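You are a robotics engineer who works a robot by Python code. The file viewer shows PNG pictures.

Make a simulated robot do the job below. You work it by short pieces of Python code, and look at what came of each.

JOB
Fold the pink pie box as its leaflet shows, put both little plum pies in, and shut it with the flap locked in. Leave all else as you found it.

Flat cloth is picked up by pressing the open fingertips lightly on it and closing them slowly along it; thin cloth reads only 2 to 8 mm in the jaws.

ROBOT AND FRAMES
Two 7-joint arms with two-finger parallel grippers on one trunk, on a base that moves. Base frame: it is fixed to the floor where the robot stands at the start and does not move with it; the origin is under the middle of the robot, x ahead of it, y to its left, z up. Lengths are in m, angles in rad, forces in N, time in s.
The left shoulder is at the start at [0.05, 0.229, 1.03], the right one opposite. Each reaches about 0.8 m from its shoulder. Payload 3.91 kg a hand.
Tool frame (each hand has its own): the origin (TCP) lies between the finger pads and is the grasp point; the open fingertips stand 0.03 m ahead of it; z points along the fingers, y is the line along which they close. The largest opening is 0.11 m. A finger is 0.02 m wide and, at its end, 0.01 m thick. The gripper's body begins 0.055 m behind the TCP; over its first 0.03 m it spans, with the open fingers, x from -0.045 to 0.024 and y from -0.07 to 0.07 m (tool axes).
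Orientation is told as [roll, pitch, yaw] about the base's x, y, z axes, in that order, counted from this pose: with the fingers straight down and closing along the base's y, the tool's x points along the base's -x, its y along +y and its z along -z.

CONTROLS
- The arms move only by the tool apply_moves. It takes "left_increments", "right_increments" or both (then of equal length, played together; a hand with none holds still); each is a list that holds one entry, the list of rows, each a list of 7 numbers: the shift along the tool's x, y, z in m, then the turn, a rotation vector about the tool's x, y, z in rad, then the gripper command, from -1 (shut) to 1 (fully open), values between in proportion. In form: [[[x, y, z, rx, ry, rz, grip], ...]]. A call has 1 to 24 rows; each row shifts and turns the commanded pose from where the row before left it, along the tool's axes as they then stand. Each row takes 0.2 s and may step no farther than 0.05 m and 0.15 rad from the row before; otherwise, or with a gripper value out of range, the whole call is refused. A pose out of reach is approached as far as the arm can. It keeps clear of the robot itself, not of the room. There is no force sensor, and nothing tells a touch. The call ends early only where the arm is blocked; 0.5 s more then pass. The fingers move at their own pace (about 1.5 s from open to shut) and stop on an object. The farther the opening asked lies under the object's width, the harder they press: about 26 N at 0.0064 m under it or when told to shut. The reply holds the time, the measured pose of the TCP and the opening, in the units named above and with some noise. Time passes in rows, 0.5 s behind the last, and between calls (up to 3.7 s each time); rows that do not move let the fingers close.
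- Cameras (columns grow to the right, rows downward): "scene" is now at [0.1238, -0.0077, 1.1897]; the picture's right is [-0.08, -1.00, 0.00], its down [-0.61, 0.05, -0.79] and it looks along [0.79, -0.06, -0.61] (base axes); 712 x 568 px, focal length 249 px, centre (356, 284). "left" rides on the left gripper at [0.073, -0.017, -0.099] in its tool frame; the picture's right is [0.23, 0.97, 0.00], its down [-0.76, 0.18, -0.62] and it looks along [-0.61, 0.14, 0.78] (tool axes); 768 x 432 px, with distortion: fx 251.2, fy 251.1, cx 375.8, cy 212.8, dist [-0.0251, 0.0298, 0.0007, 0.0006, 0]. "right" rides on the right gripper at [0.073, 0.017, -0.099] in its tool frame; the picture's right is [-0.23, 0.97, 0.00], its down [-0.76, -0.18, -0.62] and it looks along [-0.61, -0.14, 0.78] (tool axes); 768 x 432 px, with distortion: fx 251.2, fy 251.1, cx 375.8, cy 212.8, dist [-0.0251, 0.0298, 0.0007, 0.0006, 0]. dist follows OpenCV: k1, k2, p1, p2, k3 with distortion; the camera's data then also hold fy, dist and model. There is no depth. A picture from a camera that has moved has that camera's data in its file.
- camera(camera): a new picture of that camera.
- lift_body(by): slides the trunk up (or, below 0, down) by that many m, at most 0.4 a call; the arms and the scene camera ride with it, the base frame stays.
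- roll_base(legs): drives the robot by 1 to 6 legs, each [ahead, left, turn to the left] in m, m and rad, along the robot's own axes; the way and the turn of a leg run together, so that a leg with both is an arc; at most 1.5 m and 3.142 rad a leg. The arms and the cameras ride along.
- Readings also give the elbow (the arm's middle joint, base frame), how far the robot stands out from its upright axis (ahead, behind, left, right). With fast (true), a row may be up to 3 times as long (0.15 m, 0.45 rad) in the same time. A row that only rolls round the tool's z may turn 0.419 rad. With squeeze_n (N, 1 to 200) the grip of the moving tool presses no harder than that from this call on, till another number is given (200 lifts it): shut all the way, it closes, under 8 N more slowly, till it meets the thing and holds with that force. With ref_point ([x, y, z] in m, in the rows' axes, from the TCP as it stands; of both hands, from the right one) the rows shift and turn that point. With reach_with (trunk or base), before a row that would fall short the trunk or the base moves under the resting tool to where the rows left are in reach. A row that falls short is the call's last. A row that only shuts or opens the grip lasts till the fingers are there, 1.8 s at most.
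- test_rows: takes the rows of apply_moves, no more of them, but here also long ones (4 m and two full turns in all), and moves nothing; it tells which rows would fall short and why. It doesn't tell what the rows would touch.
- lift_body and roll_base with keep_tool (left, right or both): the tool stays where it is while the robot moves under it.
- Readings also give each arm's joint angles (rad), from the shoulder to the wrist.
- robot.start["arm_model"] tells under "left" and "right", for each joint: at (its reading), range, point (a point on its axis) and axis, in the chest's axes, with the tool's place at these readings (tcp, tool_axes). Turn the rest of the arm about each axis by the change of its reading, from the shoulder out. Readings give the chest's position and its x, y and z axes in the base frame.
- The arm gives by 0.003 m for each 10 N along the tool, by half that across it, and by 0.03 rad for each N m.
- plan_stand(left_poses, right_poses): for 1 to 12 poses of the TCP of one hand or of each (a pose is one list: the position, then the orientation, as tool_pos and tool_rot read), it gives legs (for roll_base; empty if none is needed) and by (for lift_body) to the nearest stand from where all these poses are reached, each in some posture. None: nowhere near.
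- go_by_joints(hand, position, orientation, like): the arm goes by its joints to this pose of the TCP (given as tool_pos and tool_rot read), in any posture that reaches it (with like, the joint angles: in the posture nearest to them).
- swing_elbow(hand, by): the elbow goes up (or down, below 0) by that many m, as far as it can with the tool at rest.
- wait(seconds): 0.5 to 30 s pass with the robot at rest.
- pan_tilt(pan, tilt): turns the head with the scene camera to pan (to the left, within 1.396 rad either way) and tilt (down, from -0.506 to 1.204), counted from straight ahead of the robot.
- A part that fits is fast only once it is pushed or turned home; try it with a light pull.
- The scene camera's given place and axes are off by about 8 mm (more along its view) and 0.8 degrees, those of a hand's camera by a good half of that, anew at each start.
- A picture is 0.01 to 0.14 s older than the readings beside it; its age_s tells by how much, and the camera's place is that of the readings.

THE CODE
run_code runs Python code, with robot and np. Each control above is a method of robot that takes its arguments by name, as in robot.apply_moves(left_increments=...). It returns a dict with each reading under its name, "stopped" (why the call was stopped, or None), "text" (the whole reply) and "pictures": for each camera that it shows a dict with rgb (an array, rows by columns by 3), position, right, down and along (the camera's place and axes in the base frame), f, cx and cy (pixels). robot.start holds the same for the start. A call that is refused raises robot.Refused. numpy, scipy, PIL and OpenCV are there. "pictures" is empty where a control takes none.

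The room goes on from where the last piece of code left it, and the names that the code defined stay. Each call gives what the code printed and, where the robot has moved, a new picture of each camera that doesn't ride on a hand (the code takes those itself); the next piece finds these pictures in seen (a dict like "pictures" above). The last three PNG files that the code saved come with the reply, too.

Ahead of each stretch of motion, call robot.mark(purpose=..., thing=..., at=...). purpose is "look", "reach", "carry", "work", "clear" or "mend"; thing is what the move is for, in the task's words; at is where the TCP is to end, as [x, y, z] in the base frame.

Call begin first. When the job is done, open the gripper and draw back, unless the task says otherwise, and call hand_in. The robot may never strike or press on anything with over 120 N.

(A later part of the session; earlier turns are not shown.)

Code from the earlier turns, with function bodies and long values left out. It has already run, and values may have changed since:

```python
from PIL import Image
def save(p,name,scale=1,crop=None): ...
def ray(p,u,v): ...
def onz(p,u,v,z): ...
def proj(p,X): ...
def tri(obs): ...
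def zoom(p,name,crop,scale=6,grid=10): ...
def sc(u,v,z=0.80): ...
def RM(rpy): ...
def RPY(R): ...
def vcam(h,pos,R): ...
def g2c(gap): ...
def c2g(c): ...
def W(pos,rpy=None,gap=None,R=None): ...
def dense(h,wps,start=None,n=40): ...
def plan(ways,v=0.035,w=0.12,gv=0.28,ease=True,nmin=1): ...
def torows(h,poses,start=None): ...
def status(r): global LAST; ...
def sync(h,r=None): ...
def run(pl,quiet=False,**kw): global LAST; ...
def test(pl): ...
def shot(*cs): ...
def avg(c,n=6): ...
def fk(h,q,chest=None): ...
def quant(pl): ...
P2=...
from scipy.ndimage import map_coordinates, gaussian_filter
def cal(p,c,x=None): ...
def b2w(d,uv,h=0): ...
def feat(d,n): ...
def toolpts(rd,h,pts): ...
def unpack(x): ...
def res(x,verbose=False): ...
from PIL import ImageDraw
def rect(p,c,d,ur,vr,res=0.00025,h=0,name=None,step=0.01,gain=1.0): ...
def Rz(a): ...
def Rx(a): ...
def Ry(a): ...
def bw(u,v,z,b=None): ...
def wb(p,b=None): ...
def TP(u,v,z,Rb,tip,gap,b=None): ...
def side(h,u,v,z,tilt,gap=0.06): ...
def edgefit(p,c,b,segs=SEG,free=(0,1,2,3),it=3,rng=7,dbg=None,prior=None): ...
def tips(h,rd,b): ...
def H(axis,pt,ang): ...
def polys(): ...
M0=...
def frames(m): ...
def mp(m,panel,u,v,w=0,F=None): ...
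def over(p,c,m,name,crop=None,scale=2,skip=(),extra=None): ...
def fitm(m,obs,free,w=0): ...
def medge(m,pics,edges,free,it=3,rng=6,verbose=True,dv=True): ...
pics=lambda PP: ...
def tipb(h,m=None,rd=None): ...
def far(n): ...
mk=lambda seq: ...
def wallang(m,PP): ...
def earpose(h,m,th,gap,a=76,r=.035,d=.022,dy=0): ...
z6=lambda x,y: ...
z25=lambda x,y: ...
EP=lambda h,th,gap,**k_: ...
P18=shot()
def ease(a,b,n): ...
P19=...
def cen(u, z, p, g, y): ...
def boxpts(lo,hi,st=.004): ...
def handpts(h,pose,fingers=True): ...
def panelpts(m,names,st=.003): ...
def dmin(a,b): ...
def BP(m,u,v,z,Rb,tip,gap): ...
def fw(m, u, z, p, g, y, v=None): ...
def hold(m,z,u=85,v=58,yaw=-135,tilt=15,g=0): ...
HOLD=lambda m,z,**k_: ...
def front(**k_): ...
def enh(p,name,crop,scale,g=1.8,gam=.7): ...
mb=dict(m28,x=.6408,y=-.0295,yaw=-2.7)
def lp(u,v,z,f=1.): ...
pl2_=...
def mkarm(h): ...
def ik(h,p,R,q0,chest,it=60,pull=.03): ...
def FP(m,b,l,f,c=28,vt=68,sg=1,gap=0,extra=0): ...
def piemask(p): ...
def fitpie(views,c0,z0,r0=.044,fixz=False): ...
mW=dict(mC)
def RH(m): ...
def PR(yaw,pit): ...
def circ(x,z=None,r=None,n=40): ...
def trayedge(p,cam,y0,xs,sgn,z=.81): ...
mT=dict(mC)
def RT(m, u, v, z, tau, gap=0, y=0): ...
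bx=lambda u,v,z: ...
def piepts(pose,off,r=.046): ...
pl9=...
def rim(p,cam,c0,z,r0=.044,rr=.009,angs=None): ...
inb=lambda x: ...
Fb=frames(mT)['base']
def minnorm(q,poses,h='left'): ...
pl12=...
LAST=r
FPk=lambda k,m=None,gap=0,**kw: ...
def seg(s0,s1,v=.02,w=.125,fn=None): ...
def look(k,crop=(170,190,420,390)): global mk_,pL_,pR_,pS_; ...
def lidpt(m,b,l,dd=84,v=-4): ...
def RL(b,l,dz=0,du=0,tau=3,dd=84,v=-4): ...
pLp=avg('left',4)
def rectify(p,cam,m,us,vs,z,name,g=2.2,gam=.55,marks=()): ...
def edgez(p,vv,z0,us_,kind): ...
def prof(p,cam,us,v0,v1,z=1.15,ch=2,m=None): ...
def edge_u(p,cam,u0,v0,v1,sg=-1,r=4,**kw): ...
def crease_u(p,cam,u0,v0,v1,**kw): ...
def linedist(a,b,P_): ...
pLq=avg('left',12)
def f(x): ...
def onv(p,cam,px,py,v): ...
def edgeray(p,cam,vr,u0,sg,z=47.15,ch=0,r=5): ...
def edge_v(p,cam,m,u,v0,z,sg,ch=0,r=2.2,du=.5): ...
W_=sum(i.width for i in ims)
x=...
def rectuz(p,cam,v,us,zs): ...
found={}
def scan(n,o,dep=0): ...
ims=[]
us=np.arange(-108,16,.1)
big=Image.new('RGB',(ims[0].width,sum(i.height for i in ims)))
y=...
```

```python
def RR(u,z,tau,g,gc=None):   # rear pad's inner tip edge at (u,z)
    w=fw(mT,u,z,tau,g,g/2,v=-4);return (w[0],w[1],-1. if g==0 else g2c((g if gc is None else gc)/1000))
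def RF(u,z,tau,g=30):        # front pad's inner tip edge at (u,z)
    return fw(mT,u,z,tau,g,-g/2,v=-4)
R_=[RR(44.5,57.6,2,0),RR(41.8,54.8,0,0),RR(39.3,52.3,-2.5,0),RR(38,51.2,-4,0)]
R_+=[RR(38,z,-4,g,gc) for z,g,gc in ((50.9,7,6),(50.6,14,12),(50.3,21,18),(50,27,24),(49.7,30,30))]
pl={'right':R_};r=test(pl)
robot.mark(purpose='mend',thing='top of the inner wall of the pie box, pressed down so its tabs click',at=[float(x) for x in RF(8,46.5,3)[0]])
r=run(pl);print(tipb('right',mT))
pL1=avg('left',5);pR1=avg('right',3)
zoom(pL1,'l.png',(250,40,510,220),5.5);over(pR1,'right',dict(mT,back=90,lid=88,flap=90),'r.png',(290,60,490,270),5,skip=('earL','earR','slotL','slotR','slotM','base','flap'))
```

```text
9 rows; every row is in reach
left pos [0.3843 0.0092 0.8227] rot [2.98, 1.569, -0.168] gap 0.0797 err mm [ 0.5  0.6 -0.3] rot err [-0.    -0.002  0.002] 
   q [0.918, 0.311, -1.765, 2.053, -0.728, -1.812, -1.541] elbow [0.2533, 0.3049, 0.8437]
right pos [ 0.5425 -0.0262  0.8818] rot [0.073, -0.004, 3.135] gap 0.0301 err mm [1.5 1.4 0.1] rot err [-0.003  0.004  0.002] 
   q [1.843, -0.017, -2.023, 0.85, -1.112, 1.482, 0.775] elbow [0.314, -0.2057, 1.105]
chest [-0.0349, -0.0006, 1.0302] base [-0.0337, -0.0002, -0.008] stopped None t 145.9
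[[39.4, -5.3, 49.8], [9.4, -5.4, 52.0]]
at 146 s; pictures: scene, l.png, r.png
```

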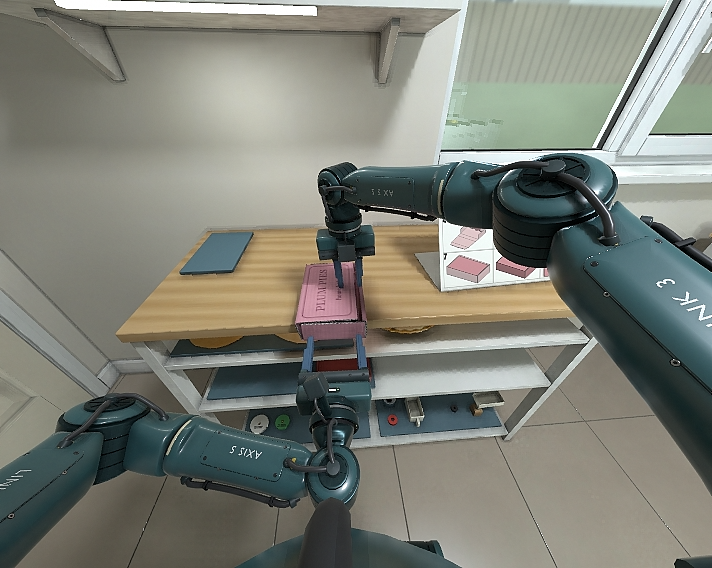

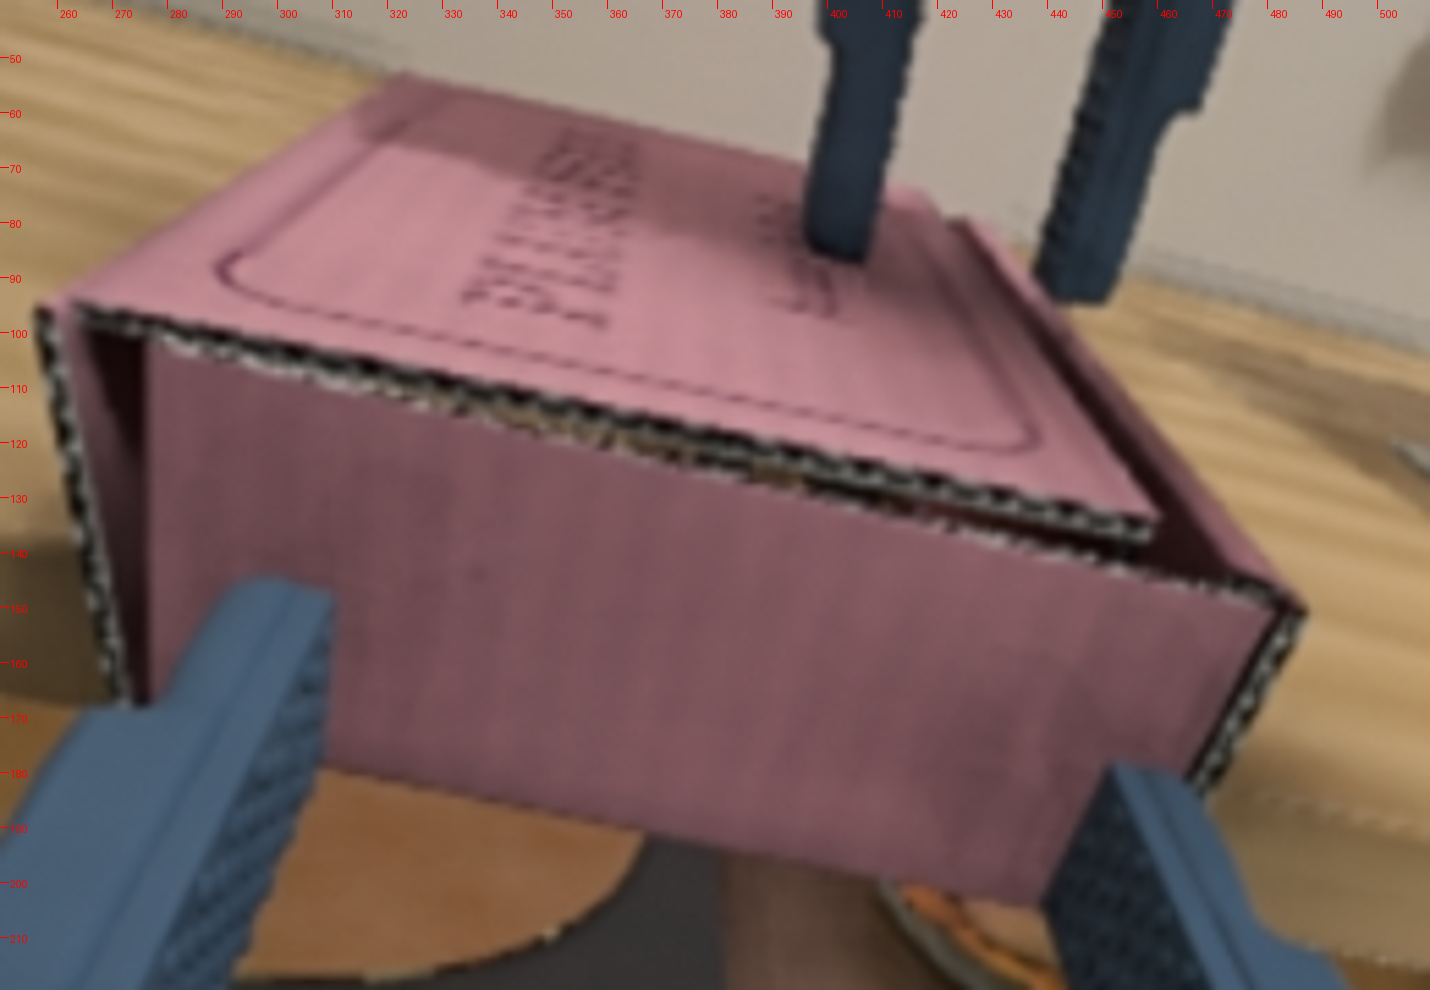

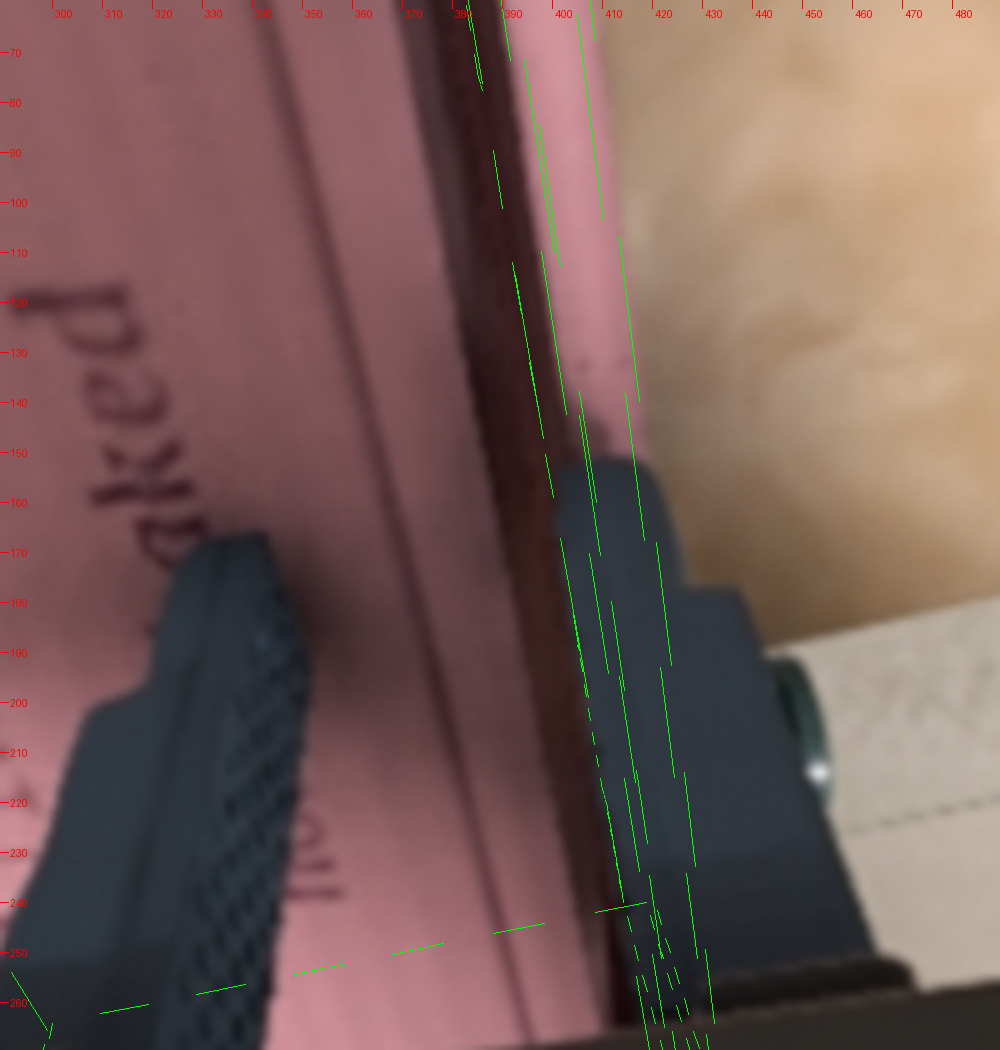

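```python
g=LAST['right_finger_gap'];q=cal(pR1,'right')
X=toolpts(LAST,'right',[[.01,g/2,.03],[.01,-g/2,.03],[.01,g/2+.01,.03],[-.01,-g/2,.03]]);print(proj(q,X).round(1),[inb(x) for x in X],inb(q['position']))
o,im=rectify(pR1,'right',mT,np.arange(-12,50,.06),np.arange(-45,10,.08),47.7,None,g=1.8,gam=.6);o,im2=rectify(pR1,'right',mT,np.arange(-12,50,.06),np.arange(-45,10,.08),52,None,g=1.8,gam=.6)
im.save('a.png');im2.save('b.png')
```

```text
[[397.3 151.9]
 [342.1 163.1]
 [416.3 148. ]
 [352.2 193.1]] [array([  9.4, -15.4,  51.9]), array([ 39.4, -15.3,  49.7]), array([ -0.6, -15.4,  52.7]), array([39.3,  4.7, 49.8])] [ 16.9 -73.5 174.1]
at 146 s; pictures: a.png, b.png
```

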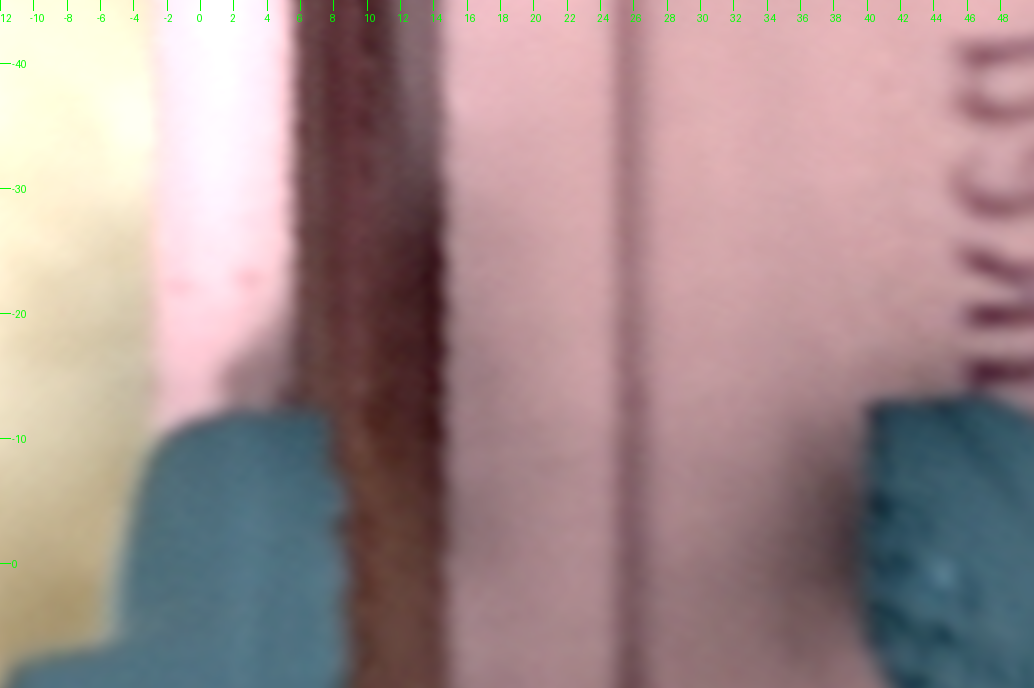

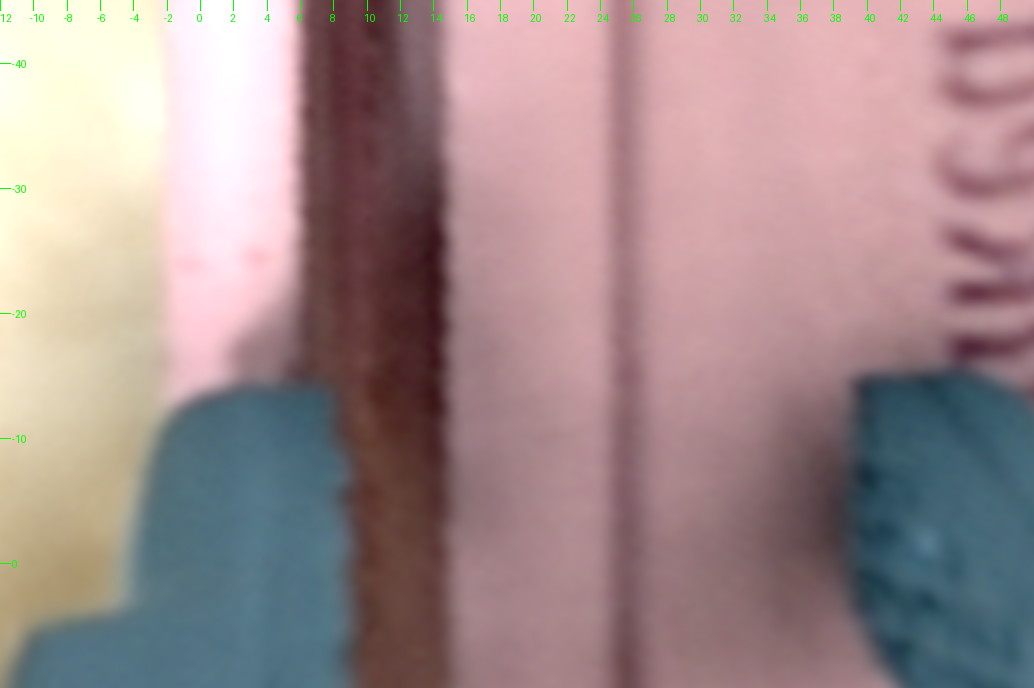

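```python
R_=[RF(8.5,50.3,-1.5),RF(9,48,1),RF(9,44.5,2.5),RF(9,40.5,2.5),RF(9,37,2.5),RF(9,36,2.5)]
r=run({'right':R_});print(tipb('right',mT))
def strip(ps,name):
    ims=[rectuz(p,'left',103.5,np.arange(-6,30,.03),np.arange(53,42,-.03)) for p in ps]
    big=Image.new('RGB',(ims[0].width,len(ims)*ims[0].height))
    for i,im in enumerate(ims): big.paste(im,(0,i*im.height))
    big.save(name)
pL2=avg('left',8);pR2=avg('right',3)
strip([pL1,pL2],'a.png');zoom(pL2,'l.png',(250,40,510,220),5.5)
o,im=rectify(pR2,'right',mT,np.arange(-12,50,.06),np.arange(-45,10,.08),47,'b.png',g=1.8,gam=.6)
```

```text
left pos [0.3841 0.01   0.8226] rot [3.006, 1.565, -0.146] gap 0.0797 err mm [ 0.3  1.4 -0.4] rot err [-0.001 -0.006 -0.002] 
   q [0.916, 0.311, -1.766, 2.051, -0.73, -1.81, -1.538] elbow [0.252, 0.3043, 0.8417]
right pos [ 0.5407 -0.0296  0.8782] rot [-0.04, 0.009, 3.134] gap 0.03 err mm [-0.3  0.5 10.6] rot err [-0.004 -0.009  0.001] 
   q [1.848, 0.068, -2.016, 0.949, -1.07, 1.372, 0.778] elbow [0.3142, -0.2314, 1.1052]
chest [-0.0349, 0.0008, 1.031] base [-0.0336, -0.0002, -0.008] stopped None t 147.4
[[39.3, -3.9, 47.8], [9.3, -4.0, 46.6]]
at 147 s; pictures: scene, a.png, l.png, b.png
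```

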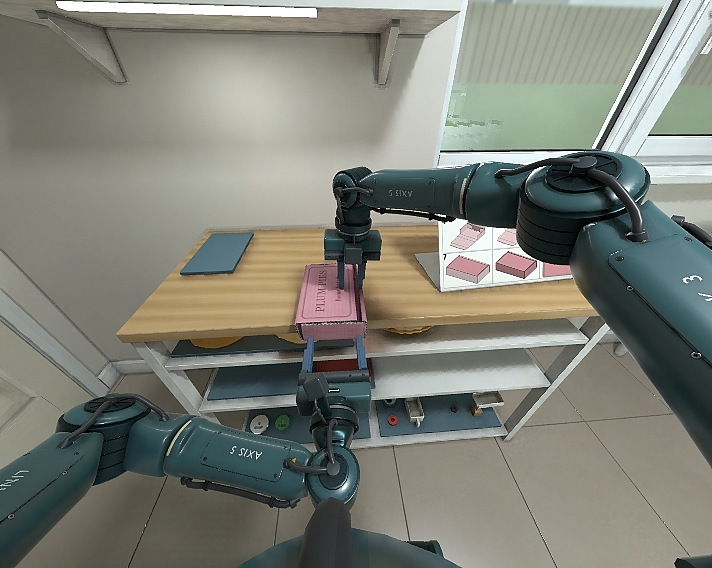

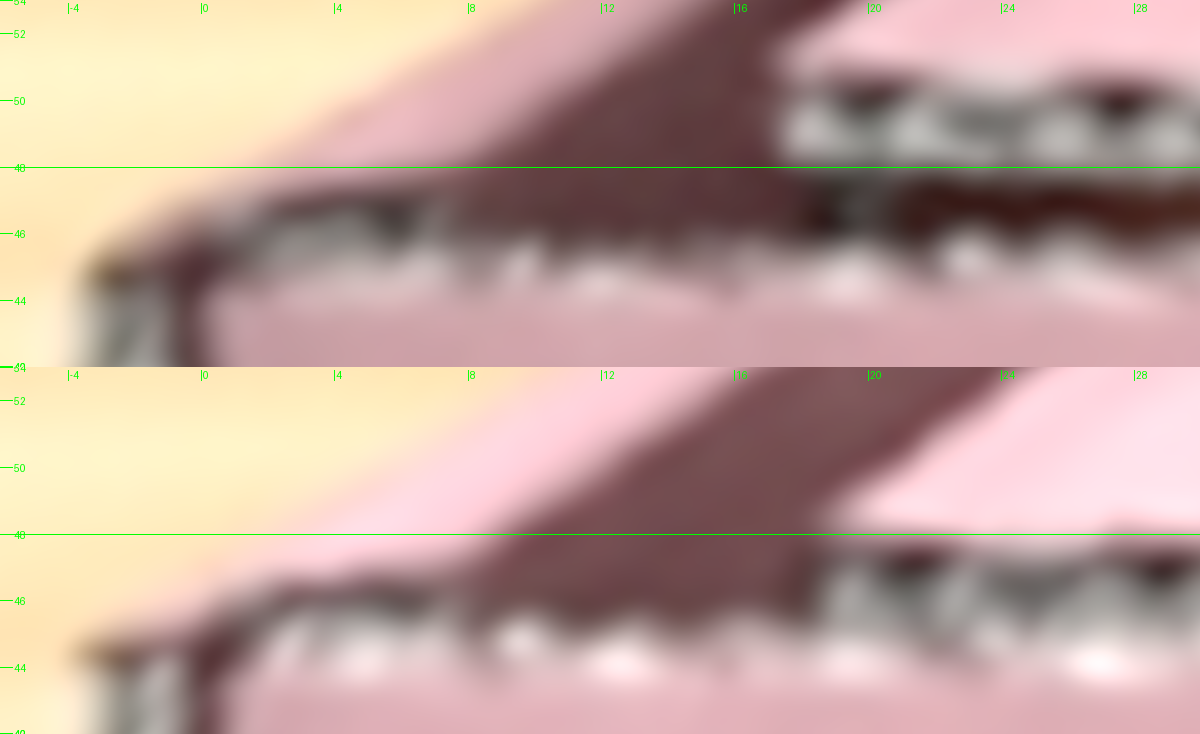

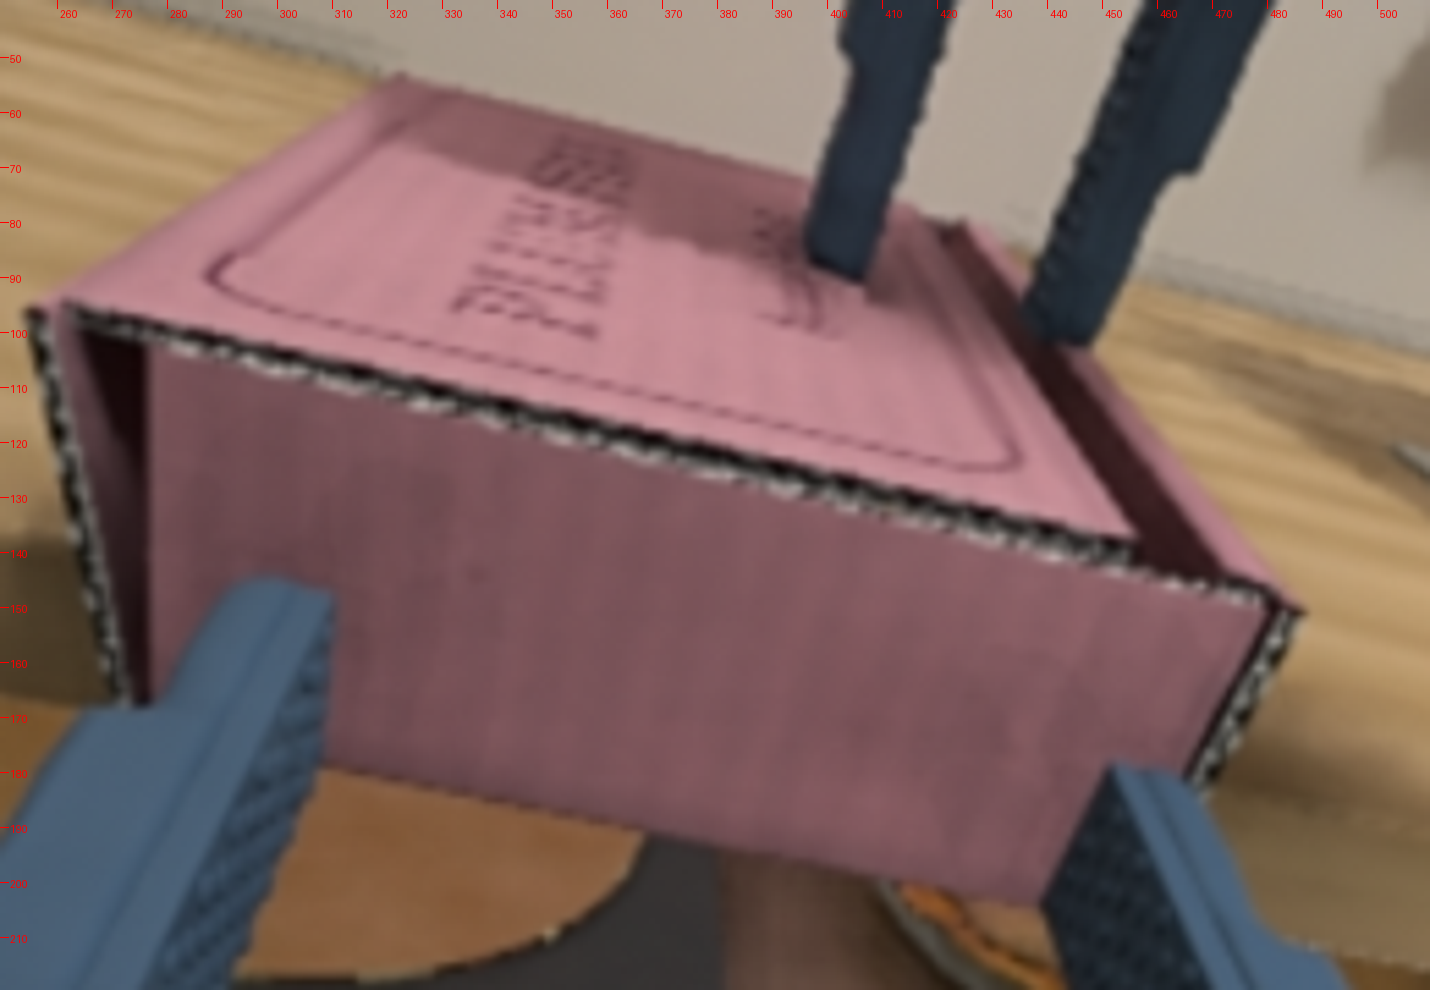

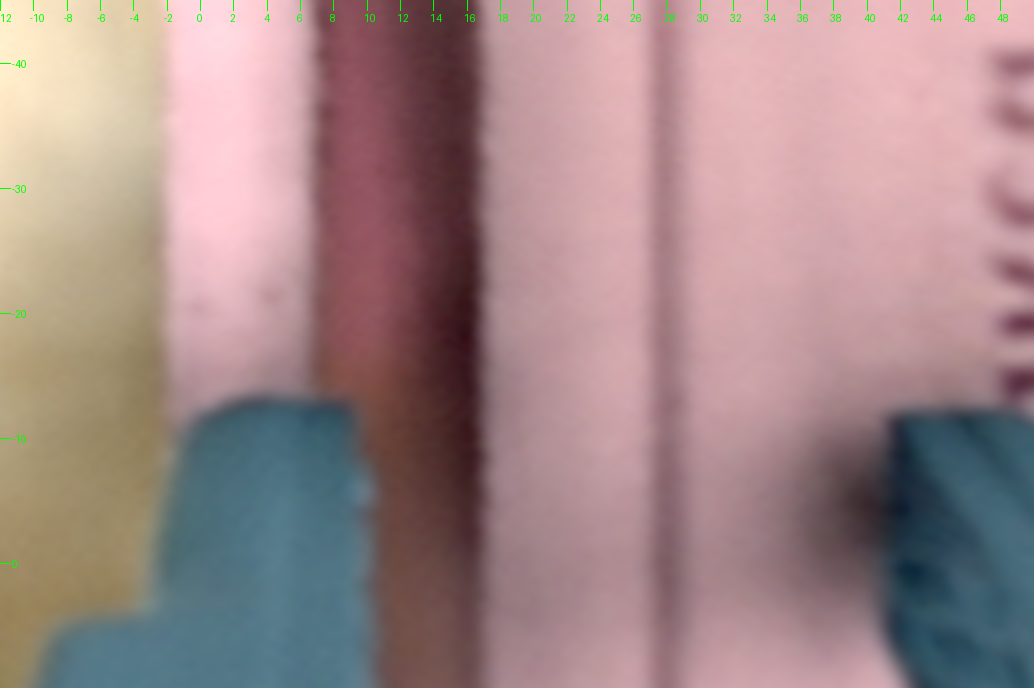

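```python
def stripz(p,ref=None):
    """heights (mm) of the strip's cut end at three places, against the side wall's top edge beside it; fixed camera model"""
    q=cal(ref or pL1,'left');a=np.asarray(p['rgb']).astype(float);S=a[...,0]-a[...,1];Bm=a.mean(2);out=[]
    def ez(img,u,v,z0,sg,du,r=1.8):
        zs=np.arange(z0-r,z0+r,.02);acc=0
        for x in np.linspace(u-du,u+du,7): acc=acc+map_coordinates(img,proj(q,np.array([bx(x,v,z) for z in zs])).T[::-1],order=3)
        return zs[np.argmax(sg*np.gradient(gaussian_filter(acc,12,mode='nearest')))]
    w=ez(S,14,103.5,43.9,-1,8)
    return [round(ez(a[...,0],u,103.5,46.9,1,.6,1.4)-w,2) for u in (2.5,4,5.5,6.5)],round(w,2)
for n,p in (('pLp',pLp),('pLq',pLq),('pL1',pL1),('pL2',pL2)): print(n,stripz(p))
R_=[RF(9.5,33.5,1.5),RF(9.7,30.5,1),RF(9.7,28.5,1),RF(9.7,28.5,1)]
r=run({'right':R_});print(tipb('right',mT))
pL3=avg('left',8);print('pL3',stripz(pL3))
for p in (pL2,pL3): p.update({k_:pL1[k_] for k_ in ('position','right','down','along')})
strip([pL1,pL2,pL3],'a.png');zoom(pL3,'l.png',(250,40,510,220),5.5)
```

```text
pLp ([np.float64(2.4), np.float64(2.84), np.float64(3.14), np.float64(3.24)], np.float64(44.44))
pLq ([np.float64(2.54), np.float64(2.86), np.float64(3.1), np.float64(3.26)], np.float64(44.44))
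pL1 ([np.float64(2.88), np.float64(3.12), np.float64(3.22), np.float64(3.4)], np.float64(44.42))
pL2 ([np.float64(2.52), np.float64(2.64), np.float64(2.86), np.float64(2.88)], np.float64(44.38))
left pos [0.3832 0.0091 0.8234] rot [3.026, 1.565, -0.126] gap 0.0797 err mm [-0.6  0.5  0.4] rot err [-0.001 -0.006 -0.002] 
   q [0.916, 0.311, -1.766, 2.051, -0.73, -1.81, -1.538] elbow [0.252, 0.3043, 0.8417]
right pos [ 0.5395 -0.0275  0.8754] rot [-0.01, 0.012, 3.133] gap 0.0299 err mm [-1.5  1.1 15.6] rot err [-0.008 -0.012  0.   ] 
   q [1.845, 0.04, -2.028, 0.925, -1.079, 1.389, 0.782] elbow [0.3157, -0.2244, 1.1101]
chest [-0.0368, 0.0003, 1.0294] base [-0.0337, -0.0002, -0.008] stopped None t 148.3
[[40.5, -2.8, 44.6], [10.6, -2.8, 44.3]]
pL3 ([np.float64(2.06), np.float64(2.4), np.float64(2.6), np.float64(2.54)], np.float64(43.9))
at 148 s; pictures: scene, a.png, l.png
```

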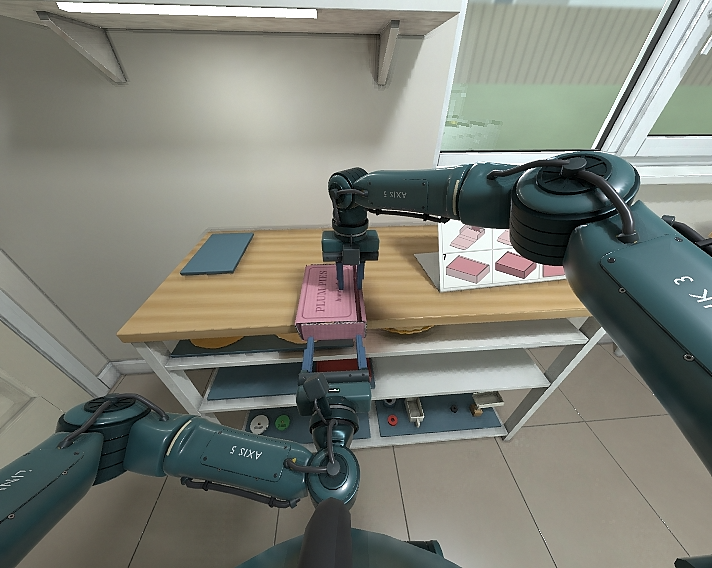

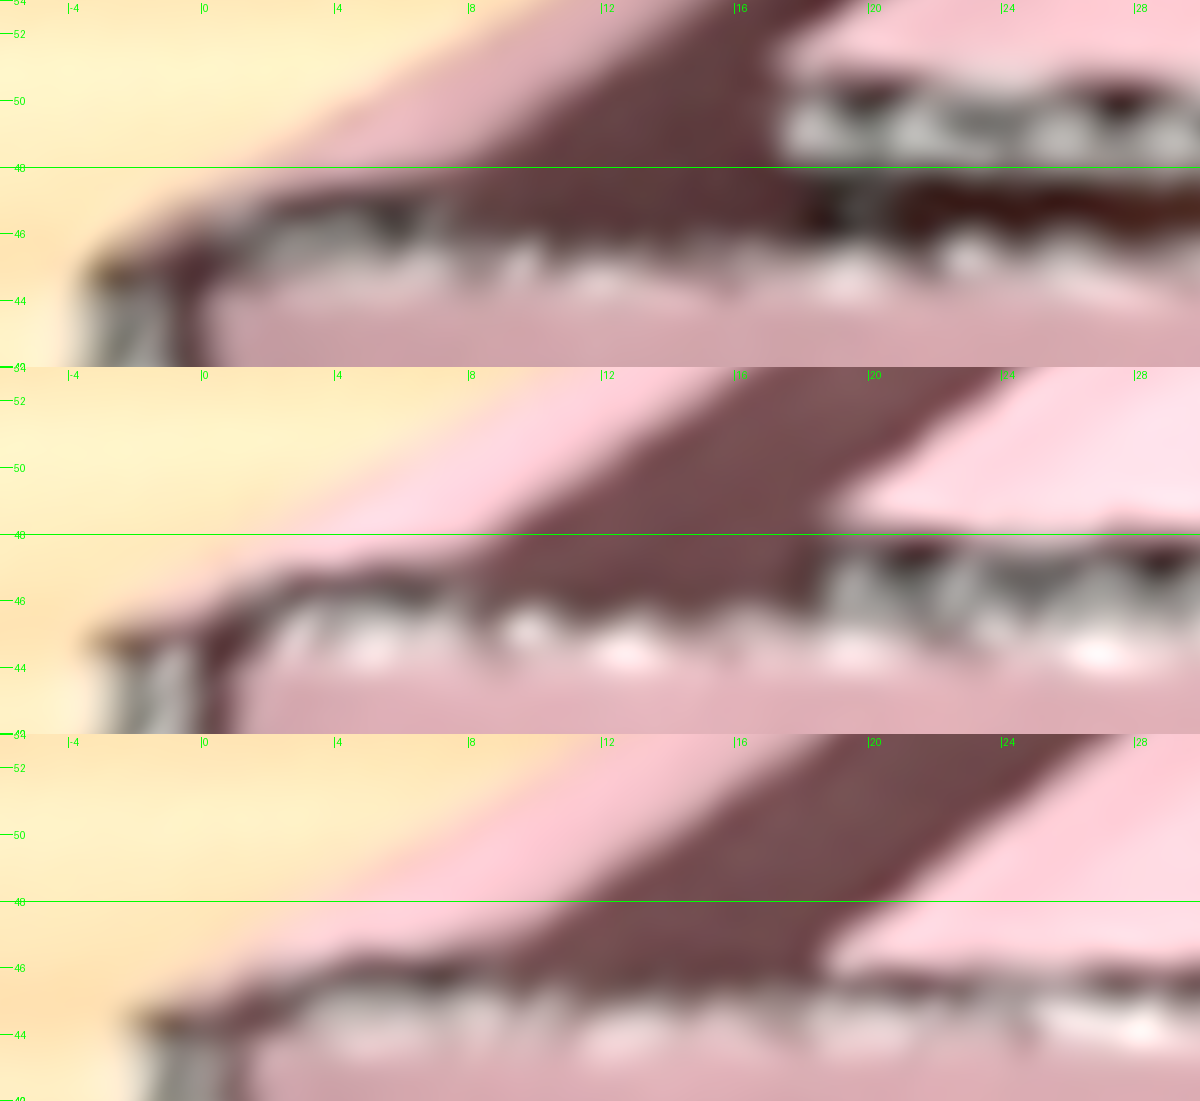

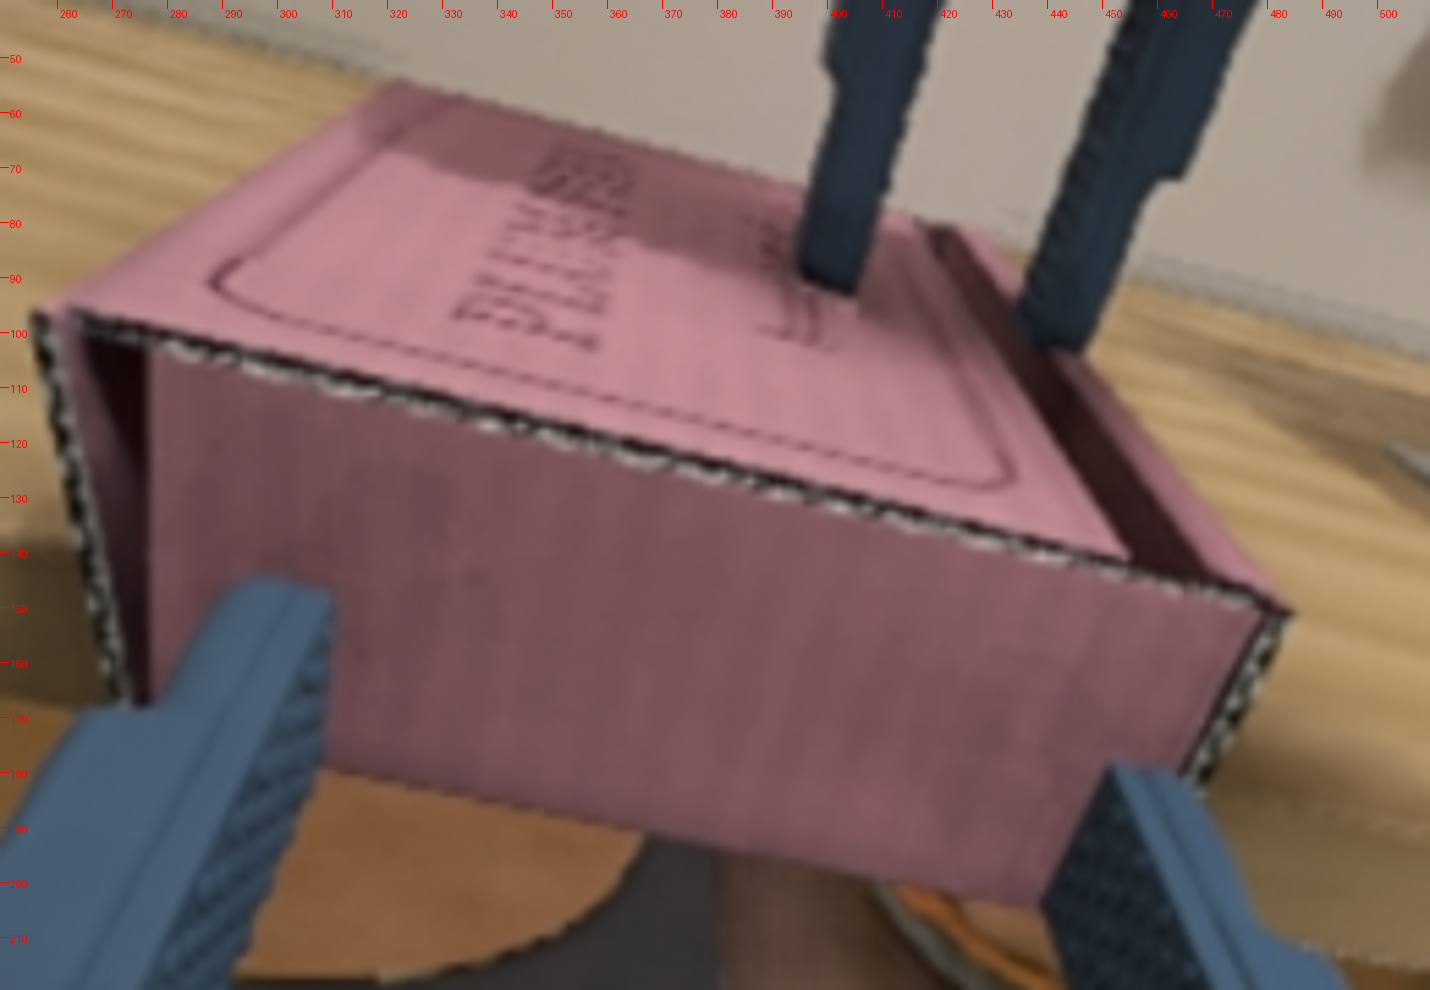

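```python
R_=[RF(9.7,28,3),RF(9.7,27,5),RF(9.7,26.5,6),RF(9.7,26.5,6)]
r=run({'right':R_});print(tipb('right',mT))
pL4=avg('left',8);print('pL4',stripz(pL4))
pL4.update({k_:pL1[k_] for k_ in ('position','right','down','along')})
strip([pL1,pL3,pL4],'a.png');zoom(pL4,'l.png',(250,40,510,220),5.5)
```

```text
left pos [0.3832 0.0093 0.8236] rot [3.019, 1.564, -0.133] gap 0.0797 err mm [-0.6  0.7  0.6] rot err [-0.001 -0.007 -0.002] 
   q [0.916, 0.311, -1.766, 2.051, -0.73, -1.81, -1.538] elbow [0.252, 0.3043, 0.8417]
right pos [ 0.5409 -0.0306  0.878 ] rot [-0.092, 0.014, 3.132] gap 0.0297 err mm [-0.1  0.7 19.1] rot err [-0.013 -0.014 -0.001] 
   q [1.841, 0.103, -1.997, 0.981, -1.063, 1.333, 0.775] elbow [0.3186, -0.244, 1.1052]
chest [-0.037, 0.0005, 1.0292] base [-0.0337, -0.0002, -0.008] stopped None t 149.4
[[39.7, -4.3, 48.5], [10.1, -4.3, 45.8]]
pL4 ([np.float64(2.12), np.float64(2.22), np.float64(2.28), np.float64(2.38)], np.float64(43.78))
at 149 s; pictures: scene, a.png, l.png
```

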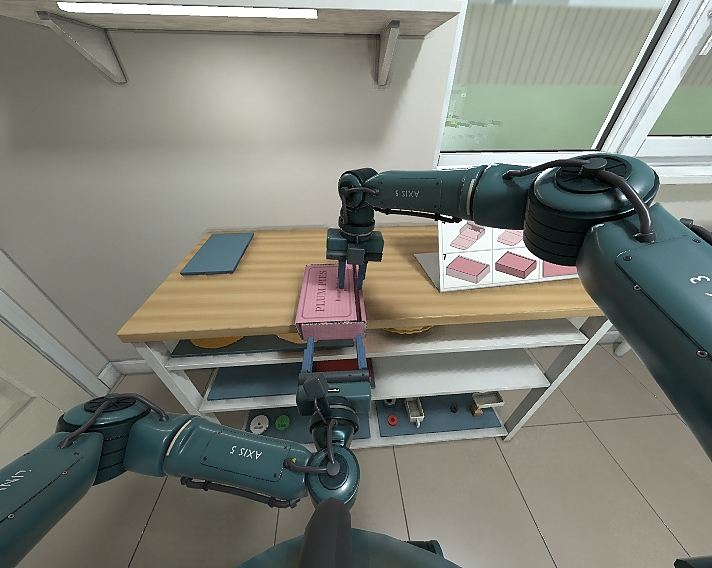

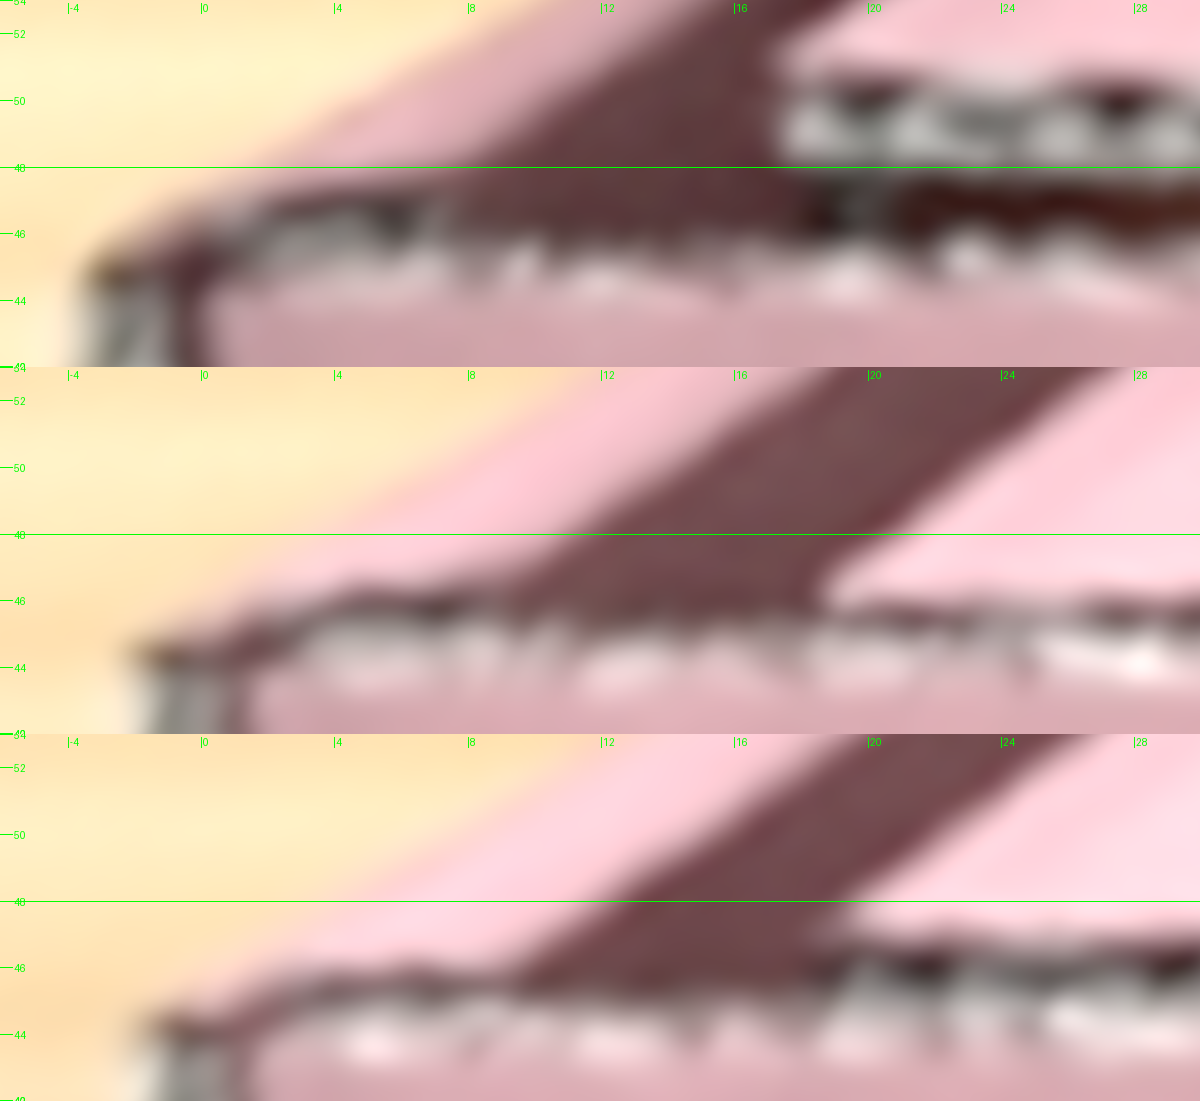

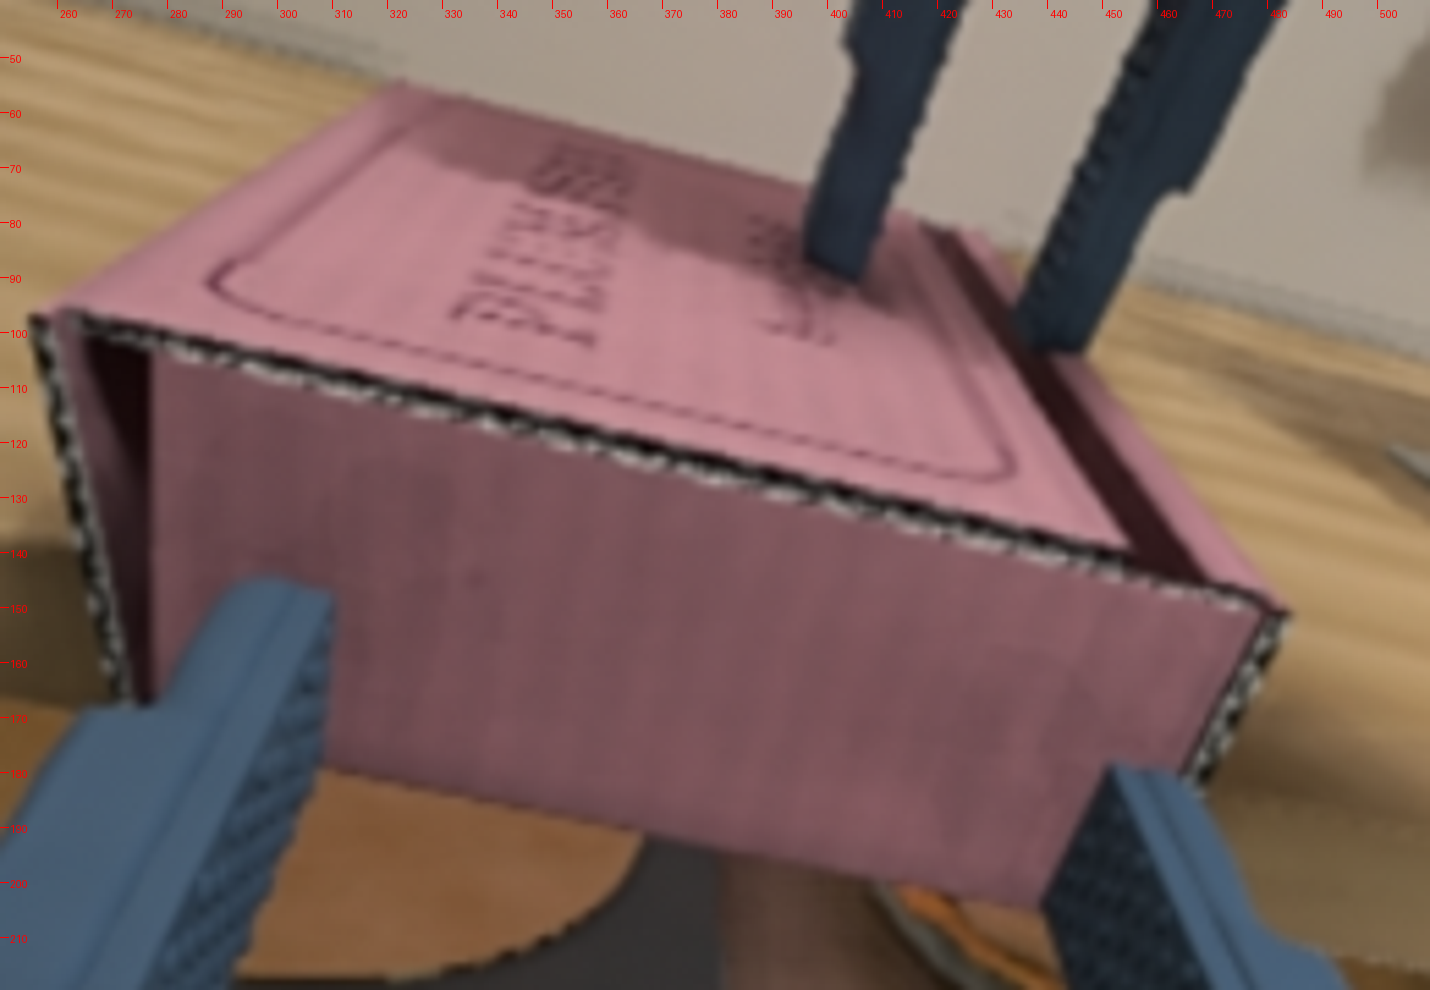

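```python
R_=[RR(39.5,33,3,30),RR(39.5,37,-1,30),RR(39,39,-5,30),RR(36.5,39.3,-6,30),RR(33,39.5,-6,30),RR(30,39.5,-6,30),RR(29,39.5,-6,30)]
pl={'right':R_};r=test(pl)
robot.mark(purpose='work',thing='lid of the pie box, pressed home and square',at=[float(x) for x in R_[-1][0]])
r=run(pl);print(tipb('right',mT))
pL5=avg('left',8);print('pL5',stripz(pL5))
pL5.update({k_:pL1[k_] for k_ in ('position','right','down','along')})
strip([pL1,pL4,pL5],'a.png');zoom(pL5,'l.png',(250,40,510,220),5.5)
```

```text
7 rows; every row is in reach
left pos [0.3832 0.009  0.8238] rot [0.856, 1.571, -2.297] gap 0.0797 err mm [-0.6  0.4  0.8] rot err [ 0.    -0.    -0.003] 
   q [0.918, 0.311, -1.763, 2.054, -0.723, -1.81, -1.543] elbow [0.2547, 0.3052, 0.8451]
right pos [ 0.5408 -0.0333  0.8788] rot [0.091, 0.002, 3.133] gap 0.0306 err mm [-0.2  2.2  6.9] rot err [ 0.014 -0.002  0.   ] 
   q [1.854, -0.01, -2.058, 0.876, -1.101, 1.463, 0.784] elbow [0.3165, -0.2093, 1.1093]
chest [-0.0342, 0.0012, 1.0302] base [-0.0336, -0.0002, -0.008] stopped None t 151.0
[[31.9, -3.9, 46.5], [1.5, -3.9, 49.3]]
pL5 ([np.float64(2.76), np.float64(3.6), np.float64(4.42), np.float64(4.6)], np.float64(43.4))
at 151 s; pictures: scene, a.png, l.png
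```

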